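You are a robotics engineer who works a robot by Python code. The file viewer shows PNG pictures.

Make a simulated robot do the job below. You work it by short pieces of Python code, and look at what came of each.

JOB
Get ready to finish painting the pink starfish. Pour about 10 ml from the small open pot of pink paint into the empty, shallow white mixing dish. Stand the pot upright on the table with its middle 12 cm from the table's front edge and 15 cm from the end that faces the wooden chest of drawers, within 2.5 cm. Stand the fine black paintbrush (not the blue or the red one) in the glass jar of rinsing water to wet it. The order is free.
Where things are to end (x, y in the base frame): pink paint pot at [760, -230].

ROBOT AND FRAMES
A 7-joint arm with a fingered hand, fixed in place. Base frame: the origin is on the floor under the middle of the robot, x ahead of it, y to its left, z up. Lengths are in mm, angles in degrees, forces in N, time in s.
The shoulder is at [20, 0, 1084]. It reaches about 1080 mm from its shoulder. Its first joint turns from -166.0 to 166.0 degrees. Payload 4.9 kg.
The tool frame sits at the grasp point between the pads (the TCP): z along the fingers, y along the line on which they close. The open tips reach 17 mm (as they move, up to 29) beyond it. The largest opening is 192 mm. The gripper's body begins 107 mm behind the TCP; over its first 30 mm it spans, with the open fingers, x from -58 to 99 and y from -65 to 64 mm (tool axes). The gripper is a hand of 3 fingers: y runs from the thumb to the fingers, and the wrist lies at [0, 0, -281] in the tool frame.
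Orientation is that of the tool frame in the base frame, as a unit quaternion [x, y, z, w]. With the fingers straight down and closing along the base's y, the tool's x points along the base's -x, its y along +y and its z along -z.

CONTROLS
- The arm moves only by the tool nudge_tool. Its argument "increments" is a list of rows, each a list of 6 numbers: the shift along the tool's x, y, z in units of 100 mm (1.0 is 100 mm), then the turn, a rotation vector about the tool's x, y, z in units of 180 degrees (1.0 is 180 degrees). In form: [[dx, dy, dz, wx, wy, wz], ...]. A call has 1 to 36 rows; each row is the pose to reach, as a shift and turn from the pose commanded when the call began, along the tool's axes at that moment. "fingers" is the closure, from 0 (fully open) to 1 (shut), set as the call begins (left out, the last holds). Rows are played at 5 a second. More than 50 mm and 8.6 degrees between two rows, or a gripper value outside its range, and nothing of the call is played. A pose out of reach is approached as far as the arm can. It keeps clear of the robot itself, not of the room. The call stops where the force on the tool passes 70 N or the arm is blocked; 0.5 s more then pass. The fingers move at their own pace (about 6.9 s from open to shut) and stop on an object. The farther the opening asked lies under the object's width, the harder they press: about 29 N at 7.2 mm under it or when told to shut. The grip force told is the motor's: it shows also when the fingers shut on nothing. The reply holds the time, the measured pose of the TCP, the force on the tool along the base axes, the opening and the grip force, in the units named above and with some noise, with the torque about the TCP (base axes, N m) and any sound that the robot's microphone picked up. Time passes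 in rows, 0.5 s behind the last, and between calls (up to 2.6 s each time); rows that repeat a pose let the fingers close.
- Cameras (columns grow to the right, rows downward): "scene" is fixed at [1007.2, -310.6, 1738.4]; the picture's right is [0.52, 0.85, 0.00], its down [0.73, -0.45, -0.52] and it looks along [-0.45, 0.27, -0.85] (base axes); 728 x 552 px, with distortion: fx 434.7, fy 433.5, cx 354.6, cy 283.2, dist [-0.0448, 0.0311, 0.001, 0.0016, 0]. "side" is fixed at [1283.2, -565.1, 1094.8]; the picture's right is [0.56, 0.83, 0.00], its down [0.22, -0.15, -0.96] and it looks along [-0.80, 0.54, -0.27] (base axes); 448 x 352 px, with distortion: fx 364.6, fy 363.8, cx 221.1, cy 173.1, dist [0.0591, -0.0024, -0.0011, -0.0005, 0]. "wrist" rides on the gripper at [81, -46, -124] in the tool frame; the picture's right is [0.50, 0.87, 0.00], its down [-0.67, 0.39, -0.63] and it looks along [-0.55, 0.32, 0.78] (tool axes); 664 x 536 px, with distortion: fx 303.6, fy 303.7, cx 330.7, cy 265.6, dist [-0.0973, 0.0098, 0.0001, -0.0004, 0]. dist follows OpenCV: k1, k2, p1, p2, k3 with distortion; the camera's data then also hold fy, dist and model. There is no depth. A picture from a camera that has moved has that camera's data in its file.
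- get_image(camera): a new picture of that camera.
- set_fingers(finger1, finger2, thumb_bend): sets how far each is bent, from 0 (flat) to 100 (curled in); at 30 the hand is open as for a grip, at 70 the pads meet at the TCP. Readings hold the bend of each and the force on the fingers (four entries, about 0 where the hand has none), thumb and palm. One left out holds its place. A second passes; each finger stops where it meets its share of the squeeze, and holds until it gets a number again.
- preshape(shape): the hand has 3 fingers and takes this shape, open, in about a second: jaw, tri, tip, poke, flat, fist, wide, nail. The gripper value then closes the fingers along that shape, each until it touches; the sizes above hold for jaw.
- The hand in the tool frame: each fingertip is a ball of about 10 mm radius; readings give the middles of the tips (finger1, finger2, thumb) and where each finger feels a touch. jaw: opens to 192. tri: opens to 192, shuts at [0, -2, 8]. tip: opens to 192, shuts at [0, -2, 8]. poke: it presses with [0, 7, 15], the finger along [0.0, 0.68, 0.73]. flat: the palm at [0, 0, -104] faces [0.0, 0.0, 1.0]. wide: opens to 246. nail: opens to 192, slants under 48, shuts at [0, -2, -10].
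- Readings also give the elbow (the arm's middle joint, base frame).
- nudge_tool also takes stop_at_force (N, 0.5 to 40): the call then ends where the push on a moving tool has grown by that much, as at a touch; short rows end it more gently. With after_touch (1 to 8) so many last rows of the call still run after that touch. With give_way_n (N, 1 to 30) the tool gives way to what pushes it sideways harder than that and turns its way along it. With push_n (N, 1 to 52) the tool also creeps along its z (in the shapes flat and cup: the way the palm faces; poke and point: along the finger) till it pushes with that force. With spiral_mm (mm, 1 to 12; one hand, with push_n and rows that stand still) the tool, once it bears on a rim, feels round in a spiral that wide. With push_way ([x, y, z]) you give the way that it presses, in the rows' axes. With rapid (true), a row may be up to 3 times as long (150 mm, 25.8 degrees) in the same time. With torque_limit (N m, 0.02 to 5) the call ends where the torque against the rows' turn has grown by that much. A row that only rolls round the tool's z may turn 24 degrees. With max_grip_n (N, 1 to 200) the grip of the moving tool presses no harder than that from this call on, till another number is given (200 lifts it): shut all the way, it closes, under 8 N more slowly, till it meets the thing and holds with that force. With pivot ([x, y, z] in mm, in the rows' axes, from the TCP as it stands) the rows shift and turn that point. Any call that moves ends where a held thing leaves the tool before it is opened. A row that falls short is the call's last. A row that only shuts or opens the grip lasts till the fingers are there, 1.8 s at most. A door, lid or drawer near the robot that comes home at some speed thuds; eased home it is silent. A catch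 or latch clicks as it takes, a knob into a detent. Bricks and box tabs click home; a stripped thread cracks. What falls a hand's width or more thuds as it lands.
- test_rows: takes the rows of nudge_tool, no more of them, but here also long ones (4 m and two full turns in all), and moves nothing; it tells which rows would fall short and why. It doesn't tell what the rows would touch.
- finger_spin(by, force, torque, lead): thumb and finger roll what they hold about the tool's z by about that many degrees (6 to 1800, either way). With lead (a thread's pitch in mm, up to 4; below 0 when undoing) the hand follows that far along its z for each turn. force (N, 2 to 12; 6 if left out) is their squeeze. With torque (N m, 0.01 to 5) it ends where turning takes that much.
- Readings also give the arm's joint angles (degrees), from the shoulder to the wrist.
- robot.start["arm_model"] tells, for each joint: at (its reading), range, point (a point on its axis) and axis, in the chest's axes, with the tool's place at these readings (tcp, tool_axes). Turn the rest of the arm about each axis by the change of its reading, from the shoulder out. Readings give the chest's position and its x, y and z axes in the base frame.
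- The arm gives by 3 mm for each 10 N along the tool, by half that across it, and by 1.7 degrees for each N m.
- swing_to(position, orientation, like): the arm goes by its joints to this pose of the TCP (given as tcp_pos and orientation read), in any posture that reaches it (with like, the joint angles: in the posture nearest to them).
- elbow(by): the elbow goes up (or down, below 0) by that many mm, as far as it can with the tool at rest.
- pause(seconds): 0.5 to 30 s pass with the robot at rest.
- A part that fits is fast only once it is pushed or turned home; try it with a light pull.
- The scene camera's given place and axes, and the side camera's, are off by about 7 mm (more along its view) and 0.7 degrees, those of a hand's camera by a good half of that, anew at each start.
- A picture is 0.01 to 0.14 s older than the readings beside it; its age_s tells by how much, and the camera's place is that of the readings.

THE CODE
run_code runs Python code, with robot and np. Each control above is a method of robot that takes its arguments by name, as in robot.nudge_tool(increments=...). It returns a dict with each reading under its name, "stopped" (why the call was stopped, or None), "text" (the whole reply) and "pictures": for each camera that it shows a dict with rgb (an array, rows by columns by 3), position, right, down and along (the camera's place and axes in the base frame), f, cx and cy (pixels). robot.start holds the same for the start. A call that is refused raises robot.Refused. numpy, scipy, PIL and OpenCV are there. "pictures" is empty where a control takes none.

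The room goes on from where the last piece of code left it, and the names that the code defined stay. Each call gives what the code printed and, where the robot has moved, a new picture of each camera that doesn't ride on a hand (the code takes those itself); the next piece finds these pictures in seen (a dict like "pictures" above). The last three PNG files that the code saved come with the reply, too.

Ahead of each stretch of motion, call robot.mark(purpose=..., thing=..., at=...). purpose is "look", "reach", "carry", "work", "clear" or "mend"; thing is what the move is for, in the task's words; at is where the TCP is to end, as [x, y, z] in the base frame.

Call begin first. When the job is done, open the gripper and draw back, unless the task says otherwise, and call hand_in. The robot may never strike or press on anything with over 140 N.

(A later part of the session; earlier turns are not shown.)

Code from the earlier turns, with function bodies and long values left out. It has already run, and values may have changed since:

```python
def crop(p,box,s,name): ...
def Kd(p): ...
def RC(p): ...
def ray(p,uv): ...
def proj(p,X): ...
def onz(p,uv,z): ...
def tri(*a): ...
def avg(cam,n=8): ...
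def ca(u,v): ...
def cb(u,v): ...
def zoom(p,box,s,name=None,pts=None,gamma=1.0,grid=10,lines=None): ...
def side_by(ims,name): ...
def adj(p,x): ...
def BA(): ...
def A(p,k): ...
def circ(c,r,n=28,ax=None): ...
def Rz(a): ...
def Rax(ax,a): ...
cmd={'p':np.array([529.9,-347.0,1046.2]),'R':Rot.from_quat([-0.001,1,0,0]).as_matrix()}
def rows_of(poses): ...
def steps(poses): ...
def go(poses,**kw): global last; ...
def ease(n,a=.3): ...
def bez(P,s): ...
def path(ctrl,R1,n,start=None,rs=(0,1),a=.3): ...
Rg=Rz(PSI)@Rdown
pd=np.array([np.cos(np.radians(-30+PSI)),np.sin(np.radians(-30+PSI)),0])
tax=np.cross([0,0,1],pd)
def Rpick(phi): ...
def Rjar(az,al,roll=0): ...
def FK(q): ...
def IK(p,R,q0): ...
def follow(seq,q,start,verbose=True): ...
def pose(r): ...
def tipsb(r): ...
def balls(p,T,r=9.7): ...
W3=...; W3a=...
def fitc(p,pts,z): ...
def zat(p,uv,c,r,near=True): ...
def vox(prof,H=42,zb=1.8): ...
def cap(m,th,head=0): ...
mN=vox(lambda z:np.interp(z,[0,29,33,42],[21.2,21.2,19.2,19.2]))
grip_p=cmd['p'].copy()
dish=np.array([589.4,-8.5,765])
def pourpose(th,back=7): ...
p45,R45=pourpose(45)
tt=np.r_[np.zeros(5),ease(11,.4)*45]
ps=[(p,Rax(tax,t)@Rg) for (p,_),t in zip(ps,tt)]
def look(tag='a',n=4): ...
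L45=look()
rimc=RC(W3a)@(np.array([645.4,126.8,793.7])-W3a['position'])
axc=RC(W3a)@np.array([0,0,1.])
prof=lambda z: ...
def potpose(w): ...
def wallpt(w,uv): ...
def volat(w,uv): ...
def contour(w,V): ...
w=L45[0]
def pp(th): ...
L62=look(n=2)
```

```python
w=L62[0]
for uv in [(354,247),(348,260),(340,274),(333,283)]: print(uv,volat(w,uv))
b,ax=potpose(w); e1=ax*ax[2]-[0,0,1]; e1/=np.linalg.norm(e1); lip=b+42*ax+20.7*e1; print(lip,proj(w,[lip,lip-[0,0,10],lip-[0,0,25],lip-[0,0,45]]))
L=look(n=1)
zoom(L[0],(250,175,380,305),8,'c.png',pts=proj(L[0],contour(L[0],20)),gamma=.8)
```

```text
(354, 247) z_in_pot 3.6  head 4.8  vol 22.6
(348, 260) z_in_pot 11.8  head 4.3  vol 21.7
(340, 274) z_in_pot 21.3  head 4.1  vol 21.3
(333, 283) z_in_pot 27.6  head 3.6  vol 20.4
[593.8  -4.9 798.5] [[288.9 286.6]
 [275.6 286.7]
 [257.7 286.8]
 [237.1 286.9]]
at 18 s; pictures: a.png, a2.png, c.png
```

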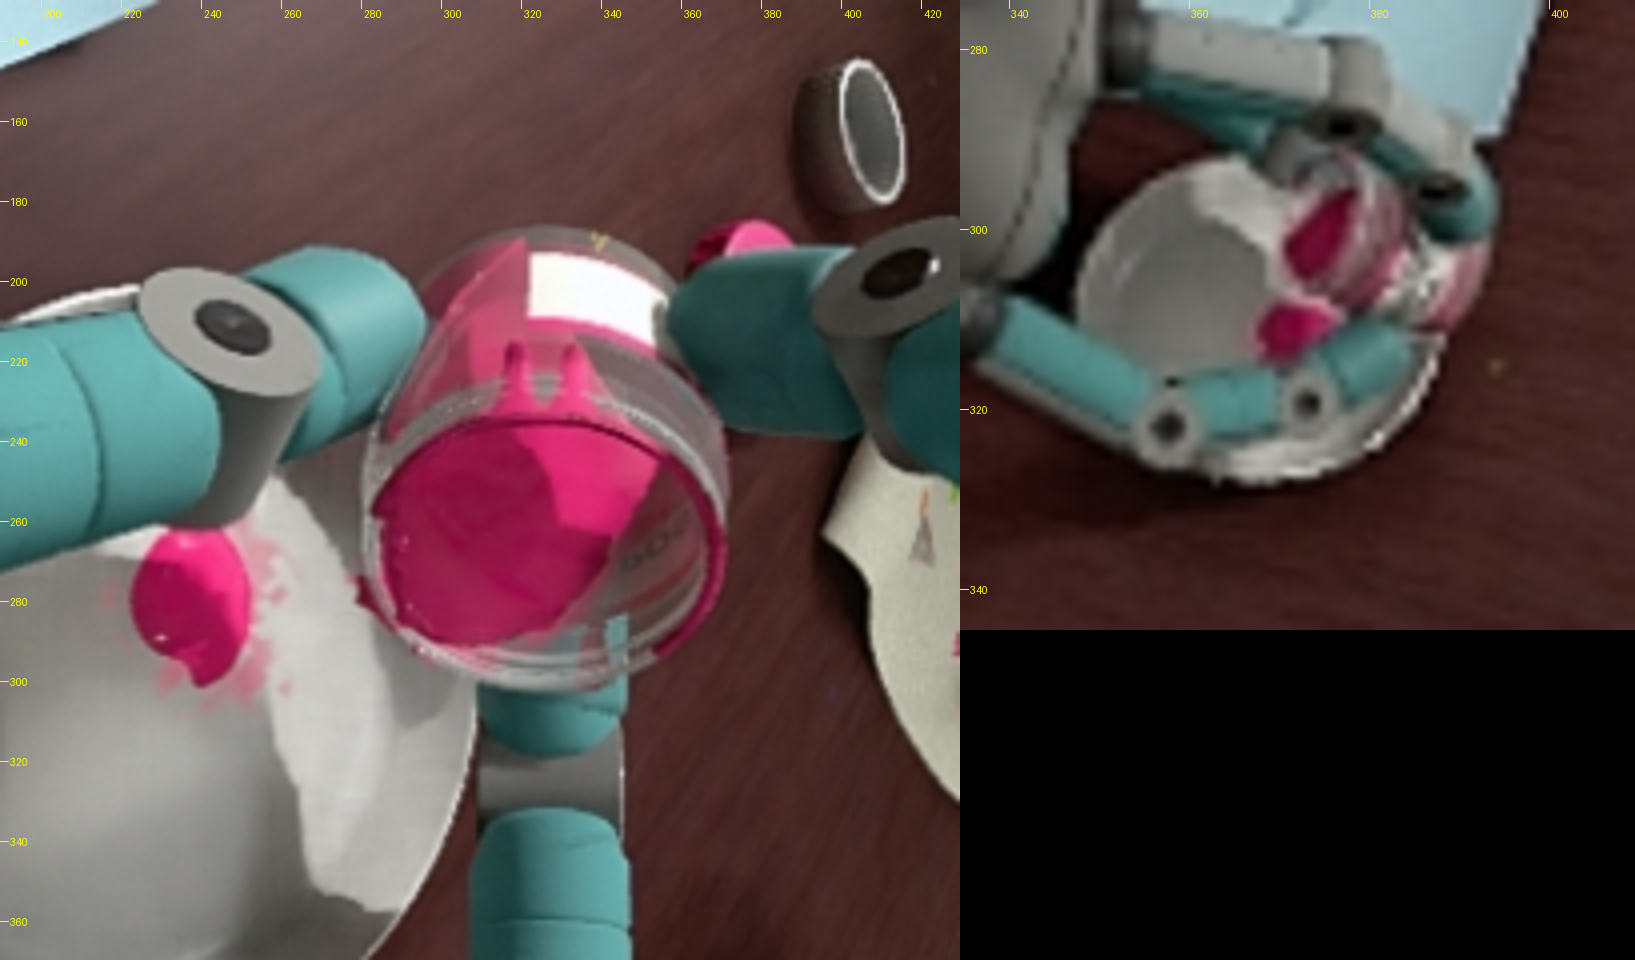

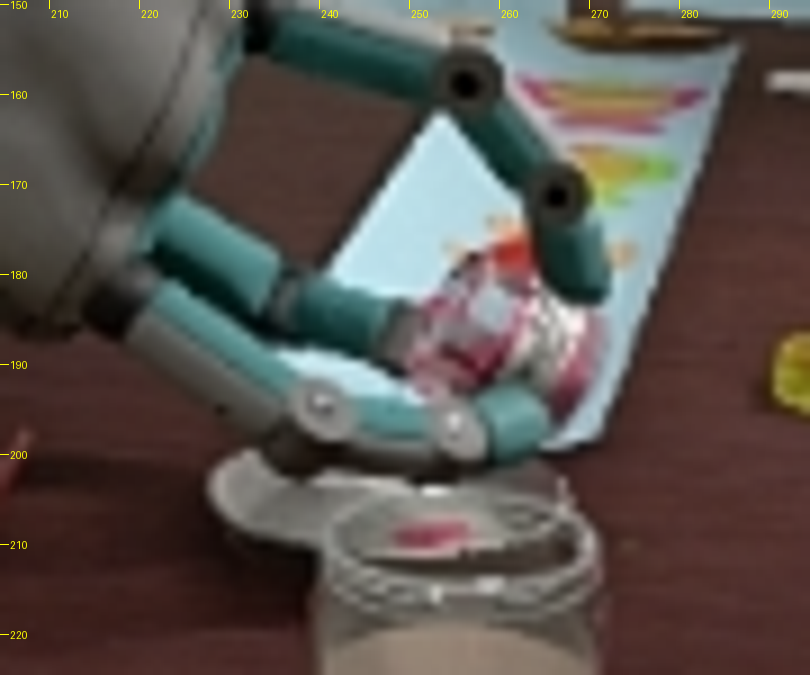

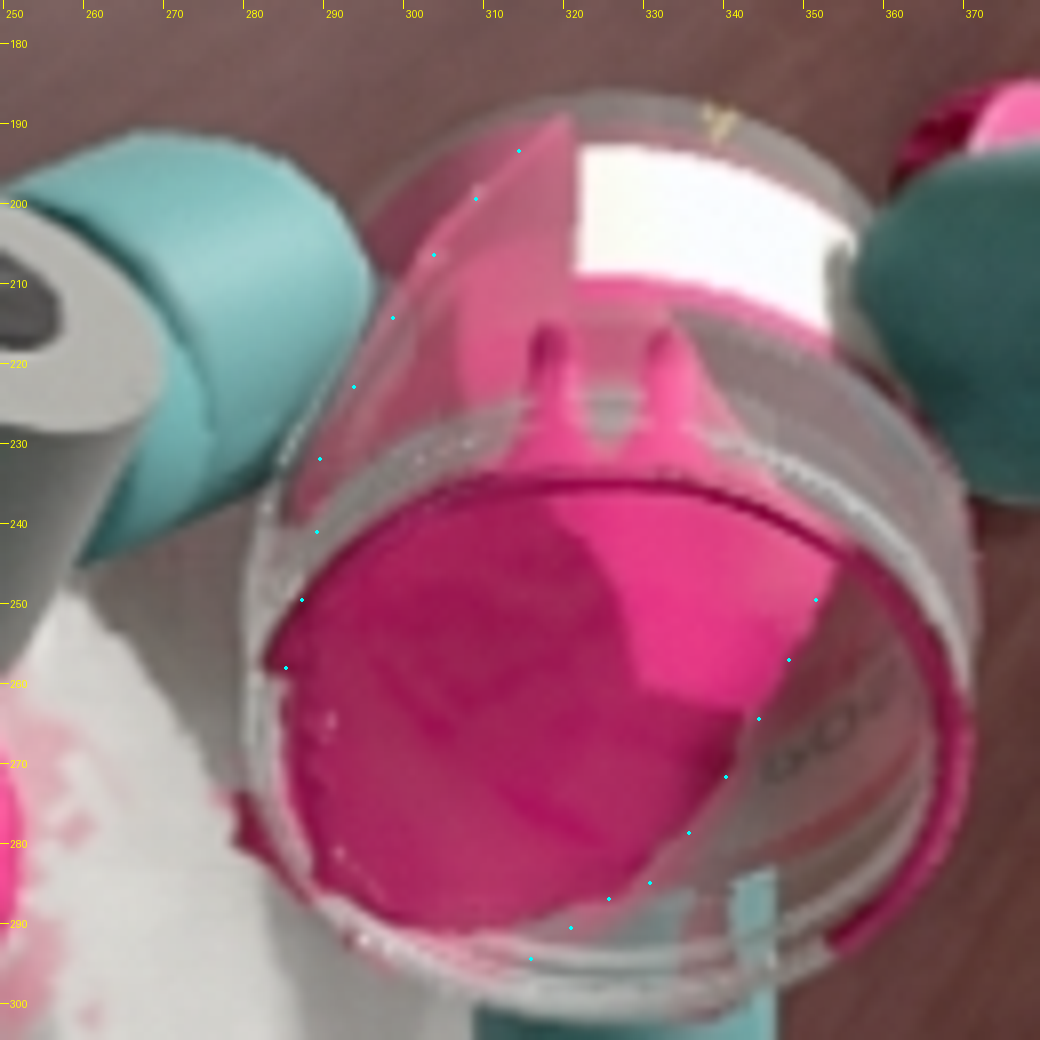

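```python
def pp(th):
    p,R=pourpose(th); return p+np.array([0,0,np.interp(th,[45,55,62,75],[0,3,3,7])])+pd*np.interp(th,[62,70],[0,4]),R
L62b=L
r=go([pp(62+9*s) for s in ease(10,.3)])
L71=look(n=1)
zoom(L71[0],(250,175,380,305),8,'c.png',pts=proj(L71[0],contour(L71[0],15)),gamma=.8)
```

```text
rows 10 max step [1.3 1.3]
time: 22.5
tcp_pos: [603.2, 12.6, 814.2]
orientation: [0.598, 0.552, 0.567, -0.126]
force: [0.3, -0.1, -0.1]
wrist_torque: [0.04, 0.0, 0.01]
finger_gap: 36.9
finger_force: 12.2
shape: jaw
bend: [63.0, 63.0, 62.0]
finger forces: [10.7, 10.8, 0.0, 0.0, 11.0, 0.1]
fingertips: [[24.3, 14.3, 8.4], [-23.0, 14.0, 6.9], [0.0, -28.5, 7.2]]
touch: [[18.8, 9.3, 7.5], [-18.1, 8.6, 8.4], [-1.0, -20.9, 7.8]]
joint angles: [25.1, 30.0, 36.8, 80.2, 87.4, 68.9, -85.1]
elbow: [267.7, -116.6, 1274.8]
joints allow a turn about the tool's z of: [260.0, -90.0]
chest position: [0.5, -0.1, 1084.7]
chest axes: [[1.0, 0.0004, -0.0001], [-0.0004, 1.0, 0.0], [0.0001, 0.0, 1.0]]
err [-0.7  0.3 -1.8] [-0.1 -0.2  0.3]
at 23 s; pictures: scene, side, a.png, a2.png, c.png
```

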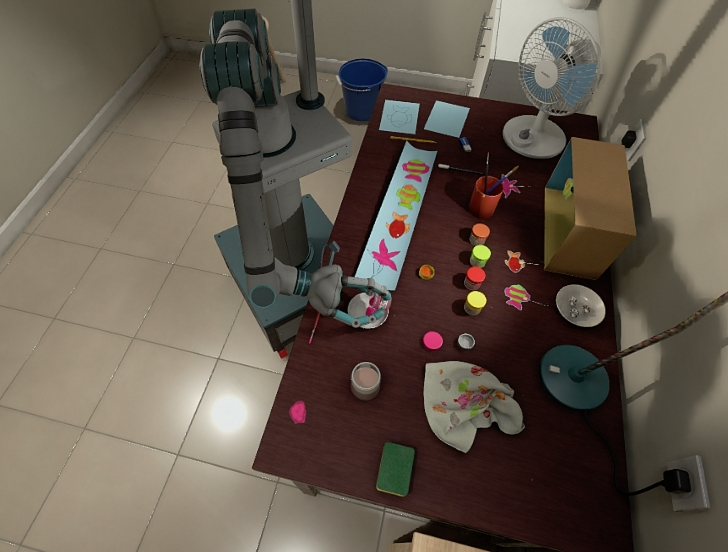

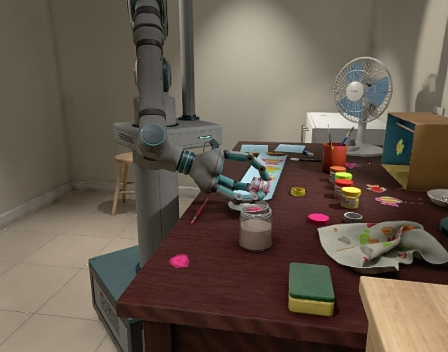

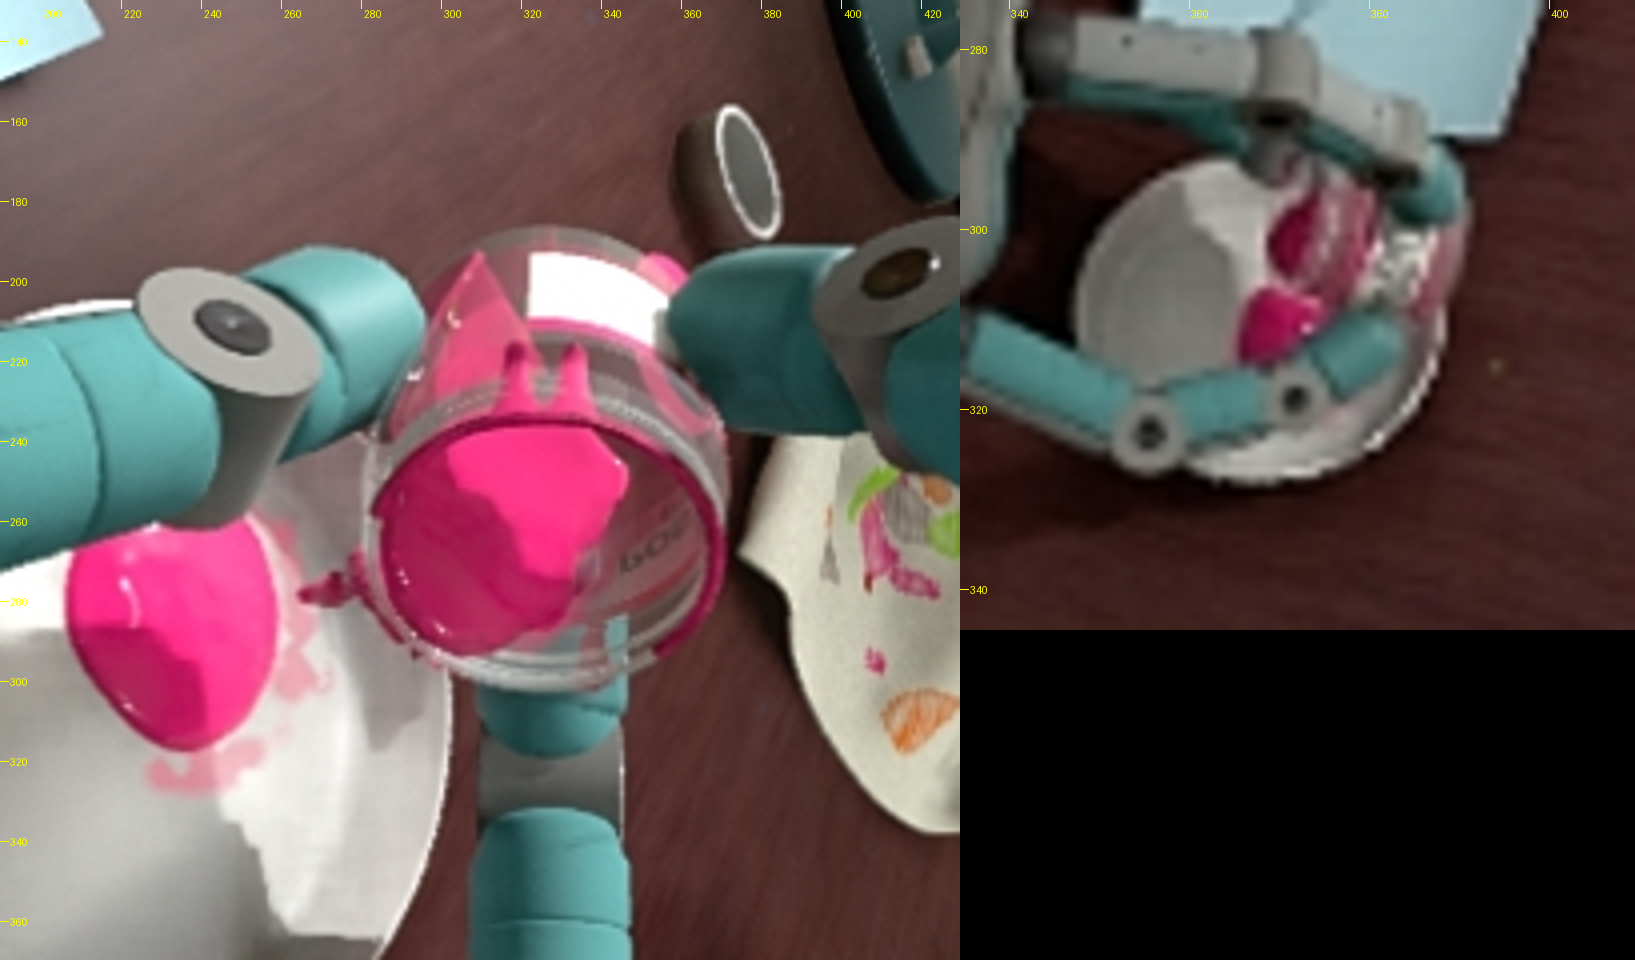

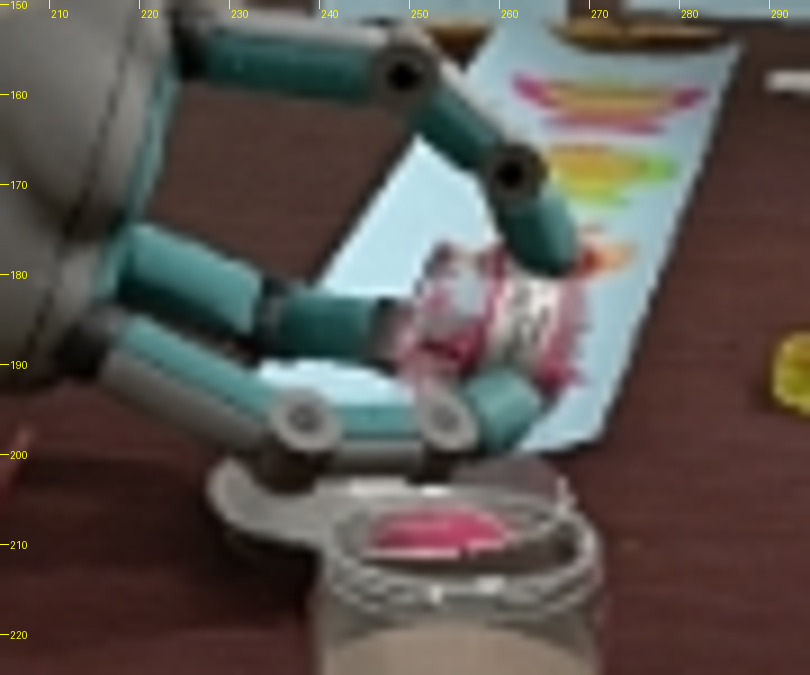

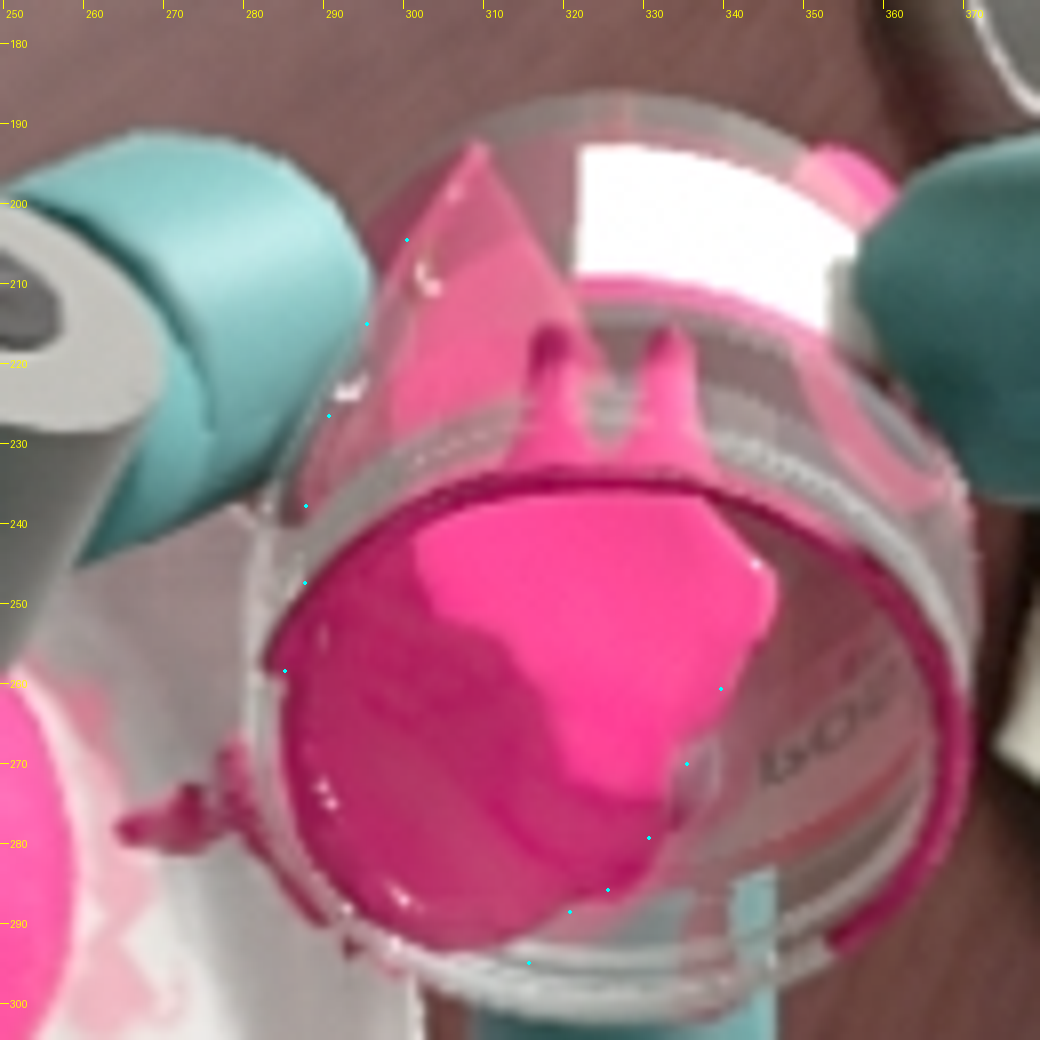

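```python
L71b=look(n=2)
zoom(L71b[0],(250,175,380,305),8,'c.png',pts=proj(L71b[0],contour(L71b[0],13.5)),gamma=.8)
def volbot(w,uv):
    b,ax=potpose(w); o,v=ray(w,uv); P_=o+v*((b+1.8*ax-o)@ax)/(v@ax); th=np.arccos(ax[2]); X,Z,ww,rl,H=mN
    return round(ww[Z*np.cos(th)-X*np.sin(th)<=P_[2]-b[2]].sum(),1)
print(volbot(L62[0],(335,216)),volbot(L62[0],(341,227)),'|',volbot(L62b[0],(334,216)),volbot(L62b[0],(340,227)),'|',volbot(L71[0],(315,202)),volbot(L71[0],(324,218)))
```

```text
21.1 20.3 | 20.4 19.5 | 18.6 17.3
at 25 s; pictures: a.png, a2.png, c.png
```

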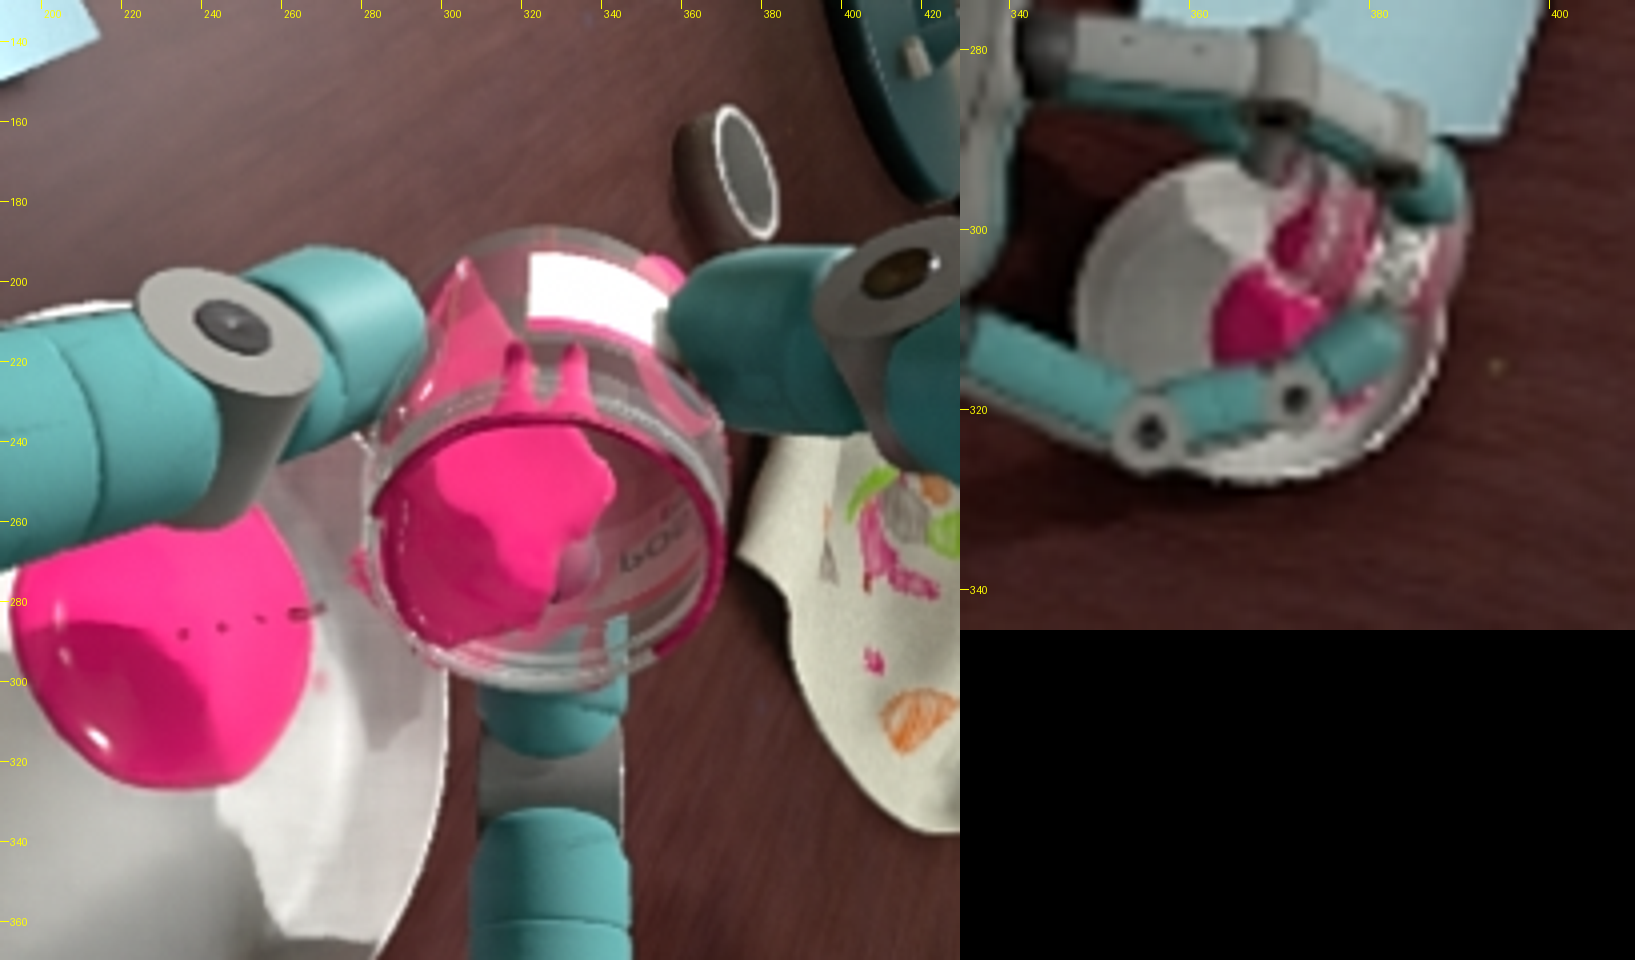

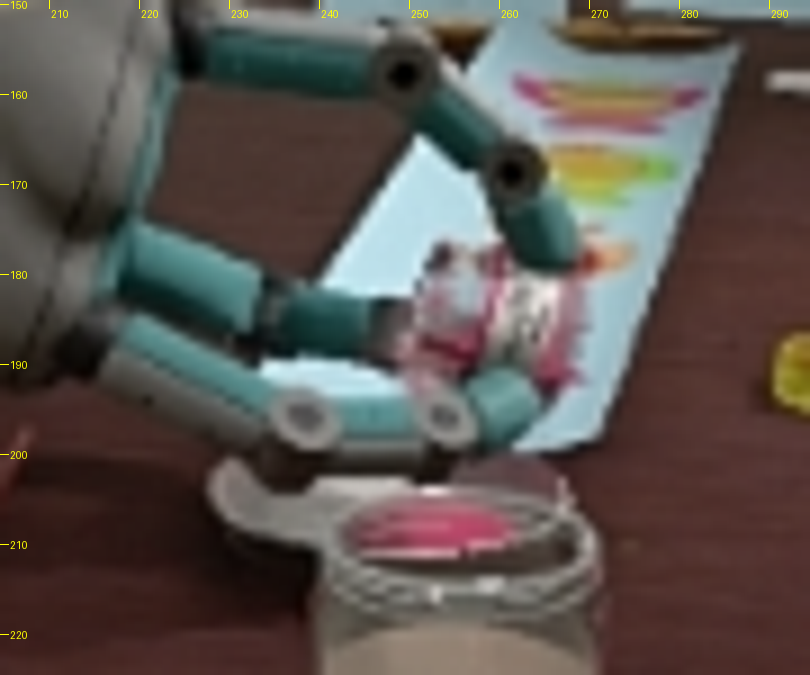

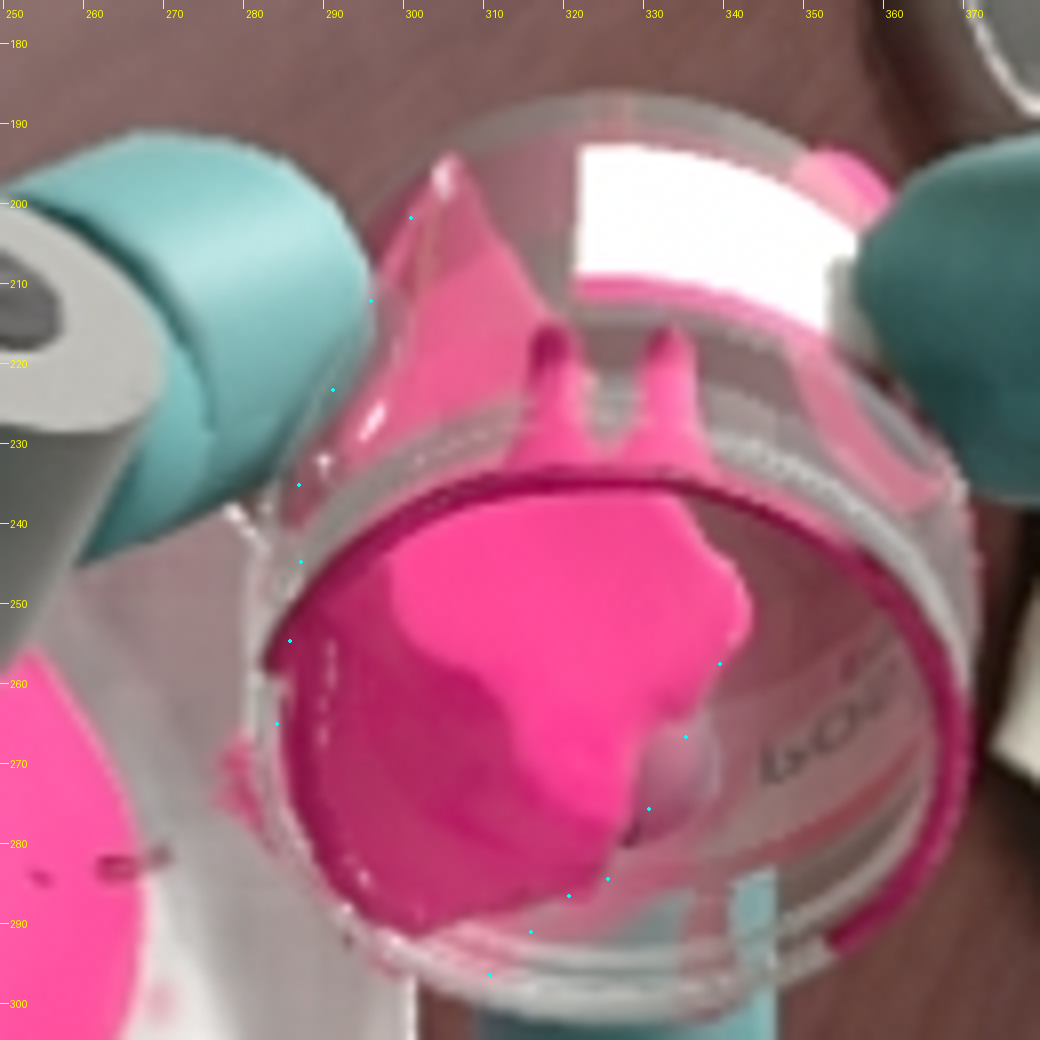

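```python
def surf(w,far,near,bot,zb=1.3):
    b,ax=potpose(w); th=np.arccos(ax[2]); e1=ax*ax[2]-[0,0,1]; e1/=np.linalg.norm(e1); out=[]
    for kind,pts in(('f',far),('n',near),('b',bot)):
        for uv in pts:
            o,v=ray(w,uv)
            if kind=='b': P_=o+v*((b+zb*ax-o)@ax)/(v@ax)
            else:
                t=np.arange(100,220,.05); X=o+t[:,None]*v; z=(X-b)@ax; rr=np.linalg.norm(X-b-z[:,None]*ax,axis=1); ins=np.where(rr<21.2)[0]; P_=X[ins[-1 if kind=='f' else 0]]
            q=P_-b; out.append((q@pd,q@tax,q[2])); print(kind,uv,np.array(out[-1]),end='; ')
    out=np.array(out); c=np.linalg.lstsq(np.c_[np.ones(len(out)),out[:,:2]],out[:,2],rcond=None)[0]
    X,Z,ww,rl,H=vox(prof,zb=zb); hx=Z*np.sin(th)+X*np.cos(th); hz=Z*np.cos(th)-X*np.sin(th)
    print('\n tilt',np.degrees(th).round(1),'plane',np.round(c,3).tolist(),'V',ww[hz<=c[0]+c[1]*hx].sum().round(1))
surf(L45[0],[(355,252),(350,260),(340,271),(330,278)],[(343,192),(315,199),(305,207),(288,229)],[(345,220),(352,232)])
surf(L62[0],[(354,247),(348,260),(340,274),(333,283)],[(318,191.5),(310,198.5),(303,207),(290,229)],[(335,216),(341,227)])
surf(L62b[0],[(353,247),(348,257),(340,271),(332,283)],[(317,191.5),(310,198),(303,206),(289,229)],[(334,216),(340,227)])
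surf(L71[0],[(346,253),(340,262),(331,280),(329,285)],[(307,194),(301,203),(297,211),(288,230)],[(315,202),(324,218),(339,238),(344,244)])
surf(L71b[0],[(343,252),(339,259),(326,281),(324,285)],[(303,197),(299,205),(297,209),(288,231)],[(310,201),(316,211),(337,241),(341,246)])
pud=[(255,257),(263,270),(267.5,287),(265,303),(258,316),(248,325.5),(232,327),(215,323),(201,308),(193,290),(192.5,277),(196,269)]
for z in(753,755,757): print(z,fitc(L71b[0],pud,z))
```

```text
f (355, 252) [ 1.3 20.  11.3]; f (350, 260) [ 6.9 21.  11.3]; f (340, 271) [15.7 21.  10.8]; f (330, 278) [22.8 19.2 10.1]; n (343, 192) [-11.8 -12.4  12.5]; n (315, 199) [  4.1 -20.5  11.5]; n (305, 207) [ 11.  -21.2  11.3]; n (288, 229) [ 23.7 -17.8   7.5]; b (345, 220) [-6.3  2.7  8.1]; b (352, 232) [-6.1 11.7  7.9]; 
 tilt 44.9 plane [10.385, -0.023, -0.002] V 18.8
f (354, 247) [ 0.1 20.1  7.6]; f (348, 260) [ 9.7 21.1  7.1]; f (340, 274) [20.6 20.8  6.9]; f (333, 283) [27.9 19.8  6.4]; n (318, 191.5) [ -0.5 -20.2   7.1]; n (310, 198.5) [  6.3 -21.1   6.2]; n (303, 207) [ 13.2 -21.2   5.8]; n (290, 229) [ 27.4 -19.4   4.8]; b (335, 216) [-1.9 -2.3  6.4]; b (341, 227) [-1.7  5.6  5.9]; 
 tilt 62.0 plane [6.775, -0.035, 0.025] V 20.4
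f (353, 247) [-0.2 20.3  6.6]; f (348, 257) [ 7.2 21.1  6. ]; f (340, 271) [18.2 20.9  5.7]; f (332, 283) [28.1 19.6  5.9]; n (317, 191.5) [ -0.5 -20.3   6.5]; n (310, 198) [  5.8 -21.1   5.9]; n (303, 206) [ 12.2 -21.2   5.1]; n (289, 229) [ 26.4 -18.8   2.9]; b (334, 216) [-1.7 -2.6  6. ]; b (340, 227) [-1.4  5.3  5.5]; 
 tilt 62.0 plane [6.155, -0.059, 0.024] V 18.5
f (346, 253) [ 3.8 21.2  2.2]; f (340, 262) [11.2 20.9  0.4]; f (331, 280) [26.4 19.4  0.3]; f (329, 285) [30.5 19.   0.6]; n (307, 194) [  1.  -21.2   0.5]; n (301, 203) [  8.4 -21.   -0.4]; n (297, 211) [ 14.7 -20.5  -0.5]; n (288, 230) [ 26.  -18.   -2.8]; b (315, 202) [  0.8 -15.2   1.8]; b (324, 218) [ 1.  -4.3  1. ]; b (339, 238) [ 0.8 11.6  1.8]; b (344, 244) [ 0.6 16.8  2.3]; 
 tilt 70.9 plane [1.509, -0.091, 0.048] V 14.9
f (343, 252) [ 2.3 21.2 -0.4]; f (339, 259) [ 8.4 20.9 -1.1]; f (326, 281) [27.8 18.2 -1.9]; f (324, 285) [31.2 17.7 -1.6]; n (303, 197) [  2.6 -21.1  -1.7]; n (299, 205) [  9.4 -20.7  -1.6]; n (297, 209) [ 12.5 -20.4  -1.7]; n (288, 231) [ 27.3 -18.2  -2. ]; b (310, 201) [  1.4 -17.   -0.2]; b (316, 211) [  1.5 -10.2  -0.5]; b (337, 241) [ 1.4 12.8 -0.1]; b (341, 246) [ 1.3 17.2  0.2]; 
 tilt 71.1 plane [-0.465, -0.055, 0.017] V 13.1
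753 ([597.03, -0.03, 26.25], 0.64)
755 ([595.49, -0.43, 25.89], 0.63)
757 ([593.94, -0.84, 25.53], 0.62)
at 25 s; pictures: none, as the robot has not moved
```

```python
r=go([pp(71+4*s) for s in ease(5,.3)])
L75=look(n=1)
zoom(L75[0],(250,175,380,305),8,'c.png',pts=proj(L75[0],contour(L75[0],11.5)),gamma=.8)
```

```text
rows 5 max step [0.8 1.1]
time: 29.5
tcp_pos: [602.5, 12.9, 818.4]
orientation: [0.585, 0.537, 0.594, -0.134]
force: [-0.7, 0.3, -0.5]
wrist_torque: [0.0, -0.02, 0.01]
finger_gap: 36.9
finger_force: 12.0
shape: jaw
bend: [63.0, 63.0, 62.0]
finger forces: [10.7, 10.8, 0.1, 0.0, 11.1, 0.1]
fingertips: [[24.3, 14.3, 8.4], [-23.0, 14.0, 6.9], [0.0, -28.5, 7.2]]
touch: [[17.6, 9.7, 8.2], [-18.2, 9.4, 8.2], [-1.5, -20.7, 8.6]]
joint angles: [26.2, 32.0, 37.4, 78.8, 89.2, 72.8, -86.8]
elbow: [269.7, -124.7, 1263.1]
joints allow a turn about the tool's z of: [260.0, -90.0]
chest position: [0.5, -0.1, 1084.7]
chest axes: [[1.0, 0.0004, -0.0001], [-0.0004, 1.0, 0.0], [0.0001, 0.0, 1.0]]
err [-0.8  1.5 -0.3] [0.1 0.1 0.2]
at 30 s; pictures: scene, side, a.png, a2.png, c.png
```

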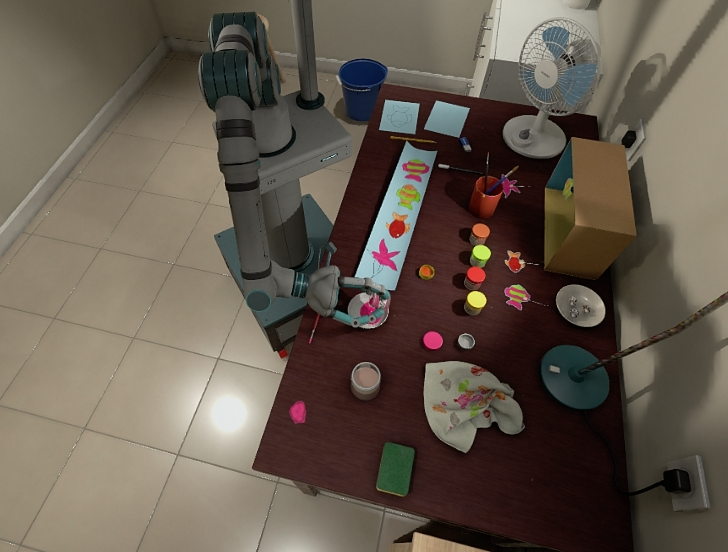

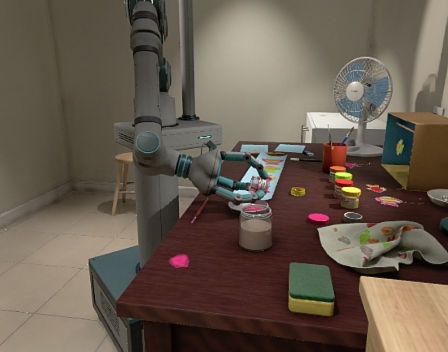

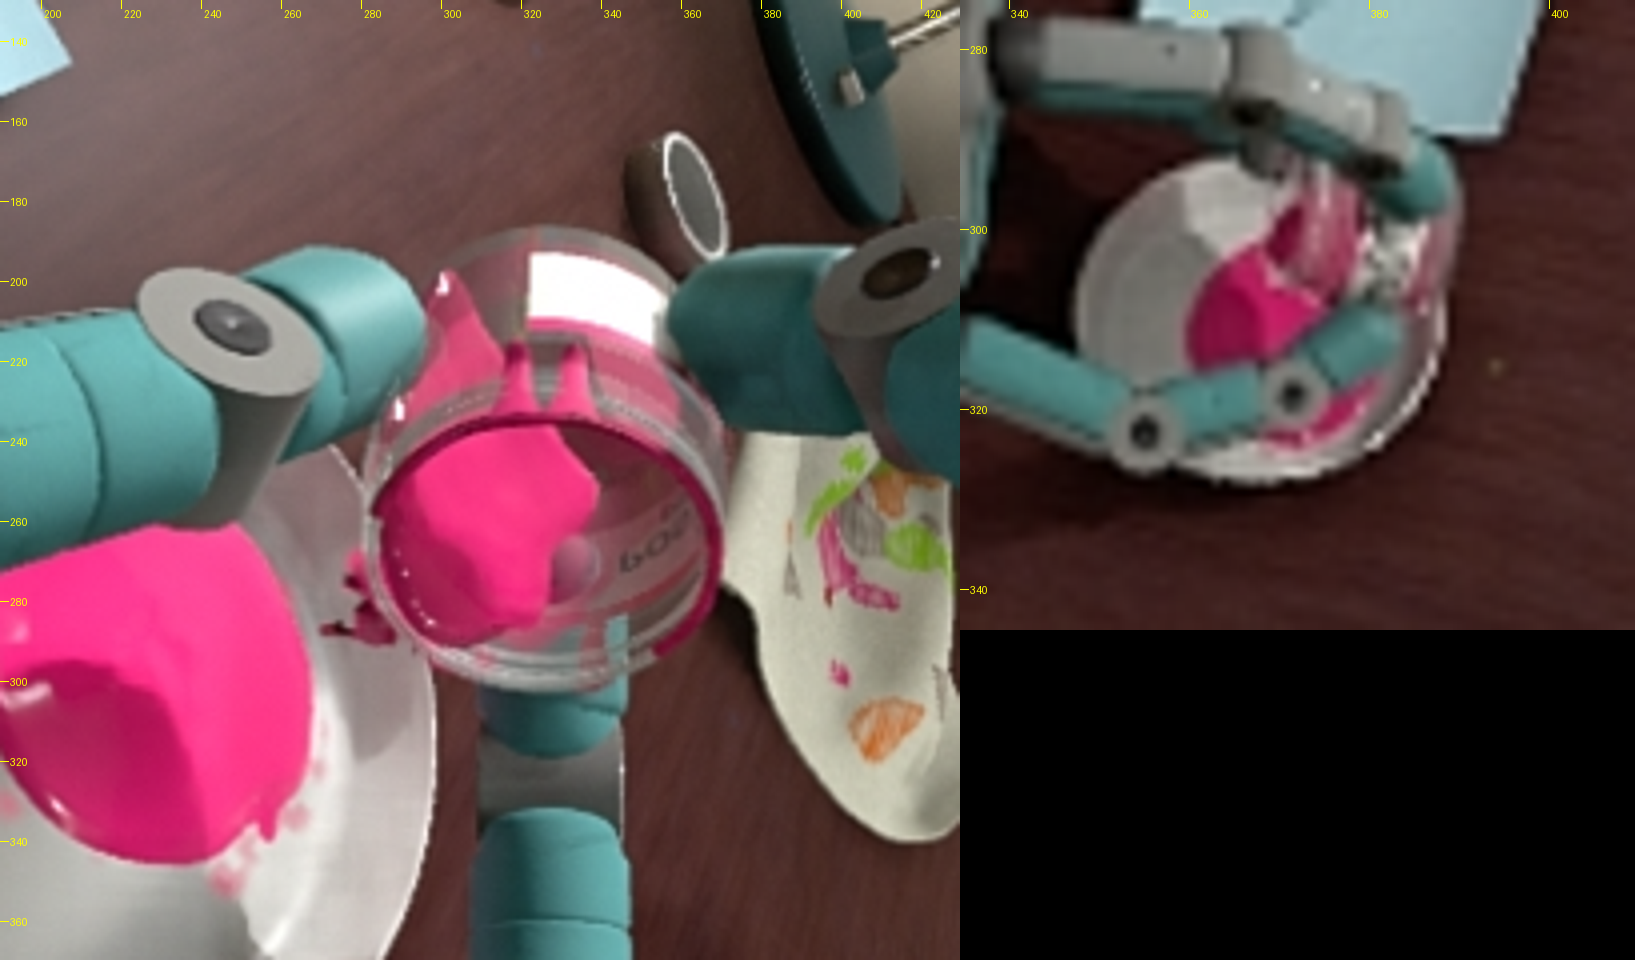

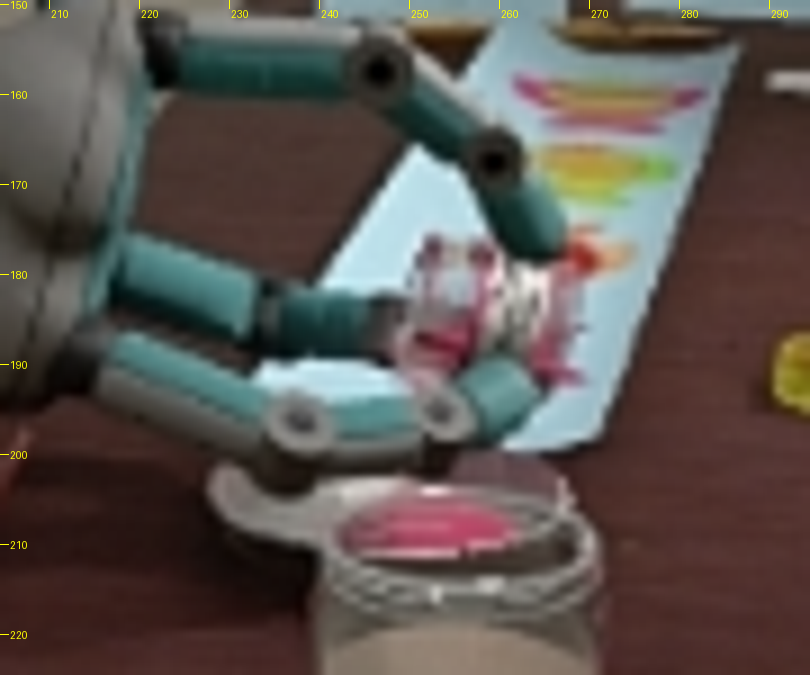

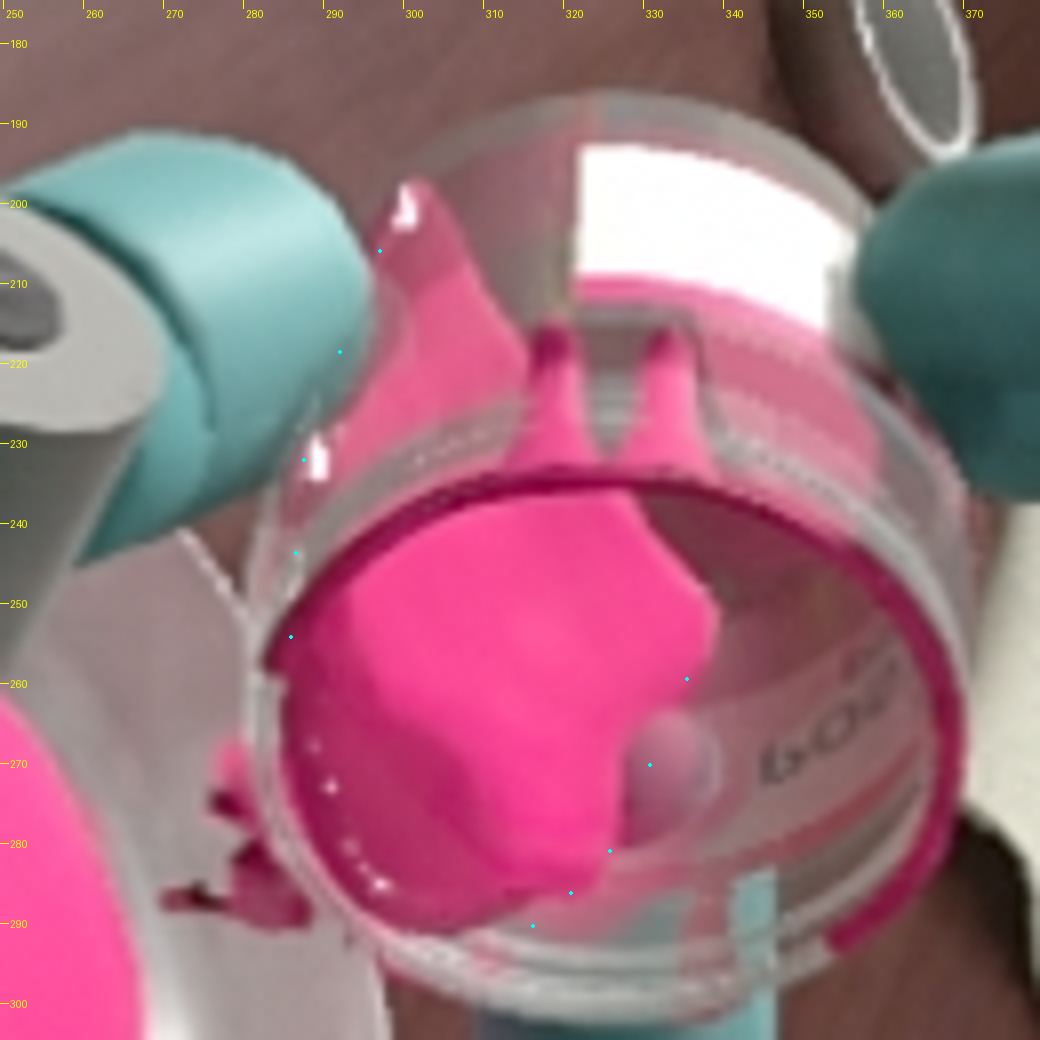

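```python
w75=A(avg('wrist',1),'W')
zoom(w75,(250,175,380,305),8,'c.png',pts=proj(w75,contour(w75,10.2)),gamma=.8)
pS=cmd['p'].copy(); pE=np.array([598,2,822.])
robot.mark(purpose='work',thing='right the pot of pink paint over the dish',at=pE.tolist())
ps=[(pS+(pE-pS)*s,Rax(tax,75*(1-s))@Rg) for s in ease(14,.3)]
r=go(ps)
W4=avg('wrist',4);W4a=A(W4,'W')
side_by([zoom(W3,(270,175,380,305),7,gamma=.8),zoom(W4,(270,175,380,305),7,gamma=.8)],'a.png')
zoom(W4,(0,0,664,536),2,'w.png',grid=50)
```

```text
rows 14 max step [1.2 7.7]
time: 35.4
tcp_pos: [597.2, 3.1, 820.5]
orientation: [0.737, 0.676, -0.003, 0.002]
force: [0.3, -0.1, -0.3]
wrist_torque: [0.02, -0.01, -0.01]
finger_gap: 36.9
finger_force: 12.5
shape: jaw
bend: [63.0, 63.0, 62.0]
finger forces: [10.8, 10.9, 0.1, 0.0, 11.0, 0.1]
fingertips: [[24.3, 14.3, 8.4], [-23.0, 14.0, 6.9], [0.0, -28.5, 7.2]]
touch: [[18.1, 10.7, 7.9], [-17.9, 8.8, 8.5], [-1.2, -20.9, 7.1]]
joint angles: [-7.2, 25.1, 18.7, 87.6, -0.4, 48.7, 12.3]
elbow: [249.3, 29.1, 1351.4]
joints allow a turn about the tool's z of: [160.0, -180.0]
chest position: [0.5, -0.1, 1084.7]
chest axes: [[1.0, 0.0004, -0.0001], [-0.0004, 1.0, 0.0], [0.0001, 0.0, 1.0]]
err [-0.8  1.1 -1.5] [-0.4  0.1  0.1]
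at 36 s; pictures: scene, side, c.png, a.png, w.png
```

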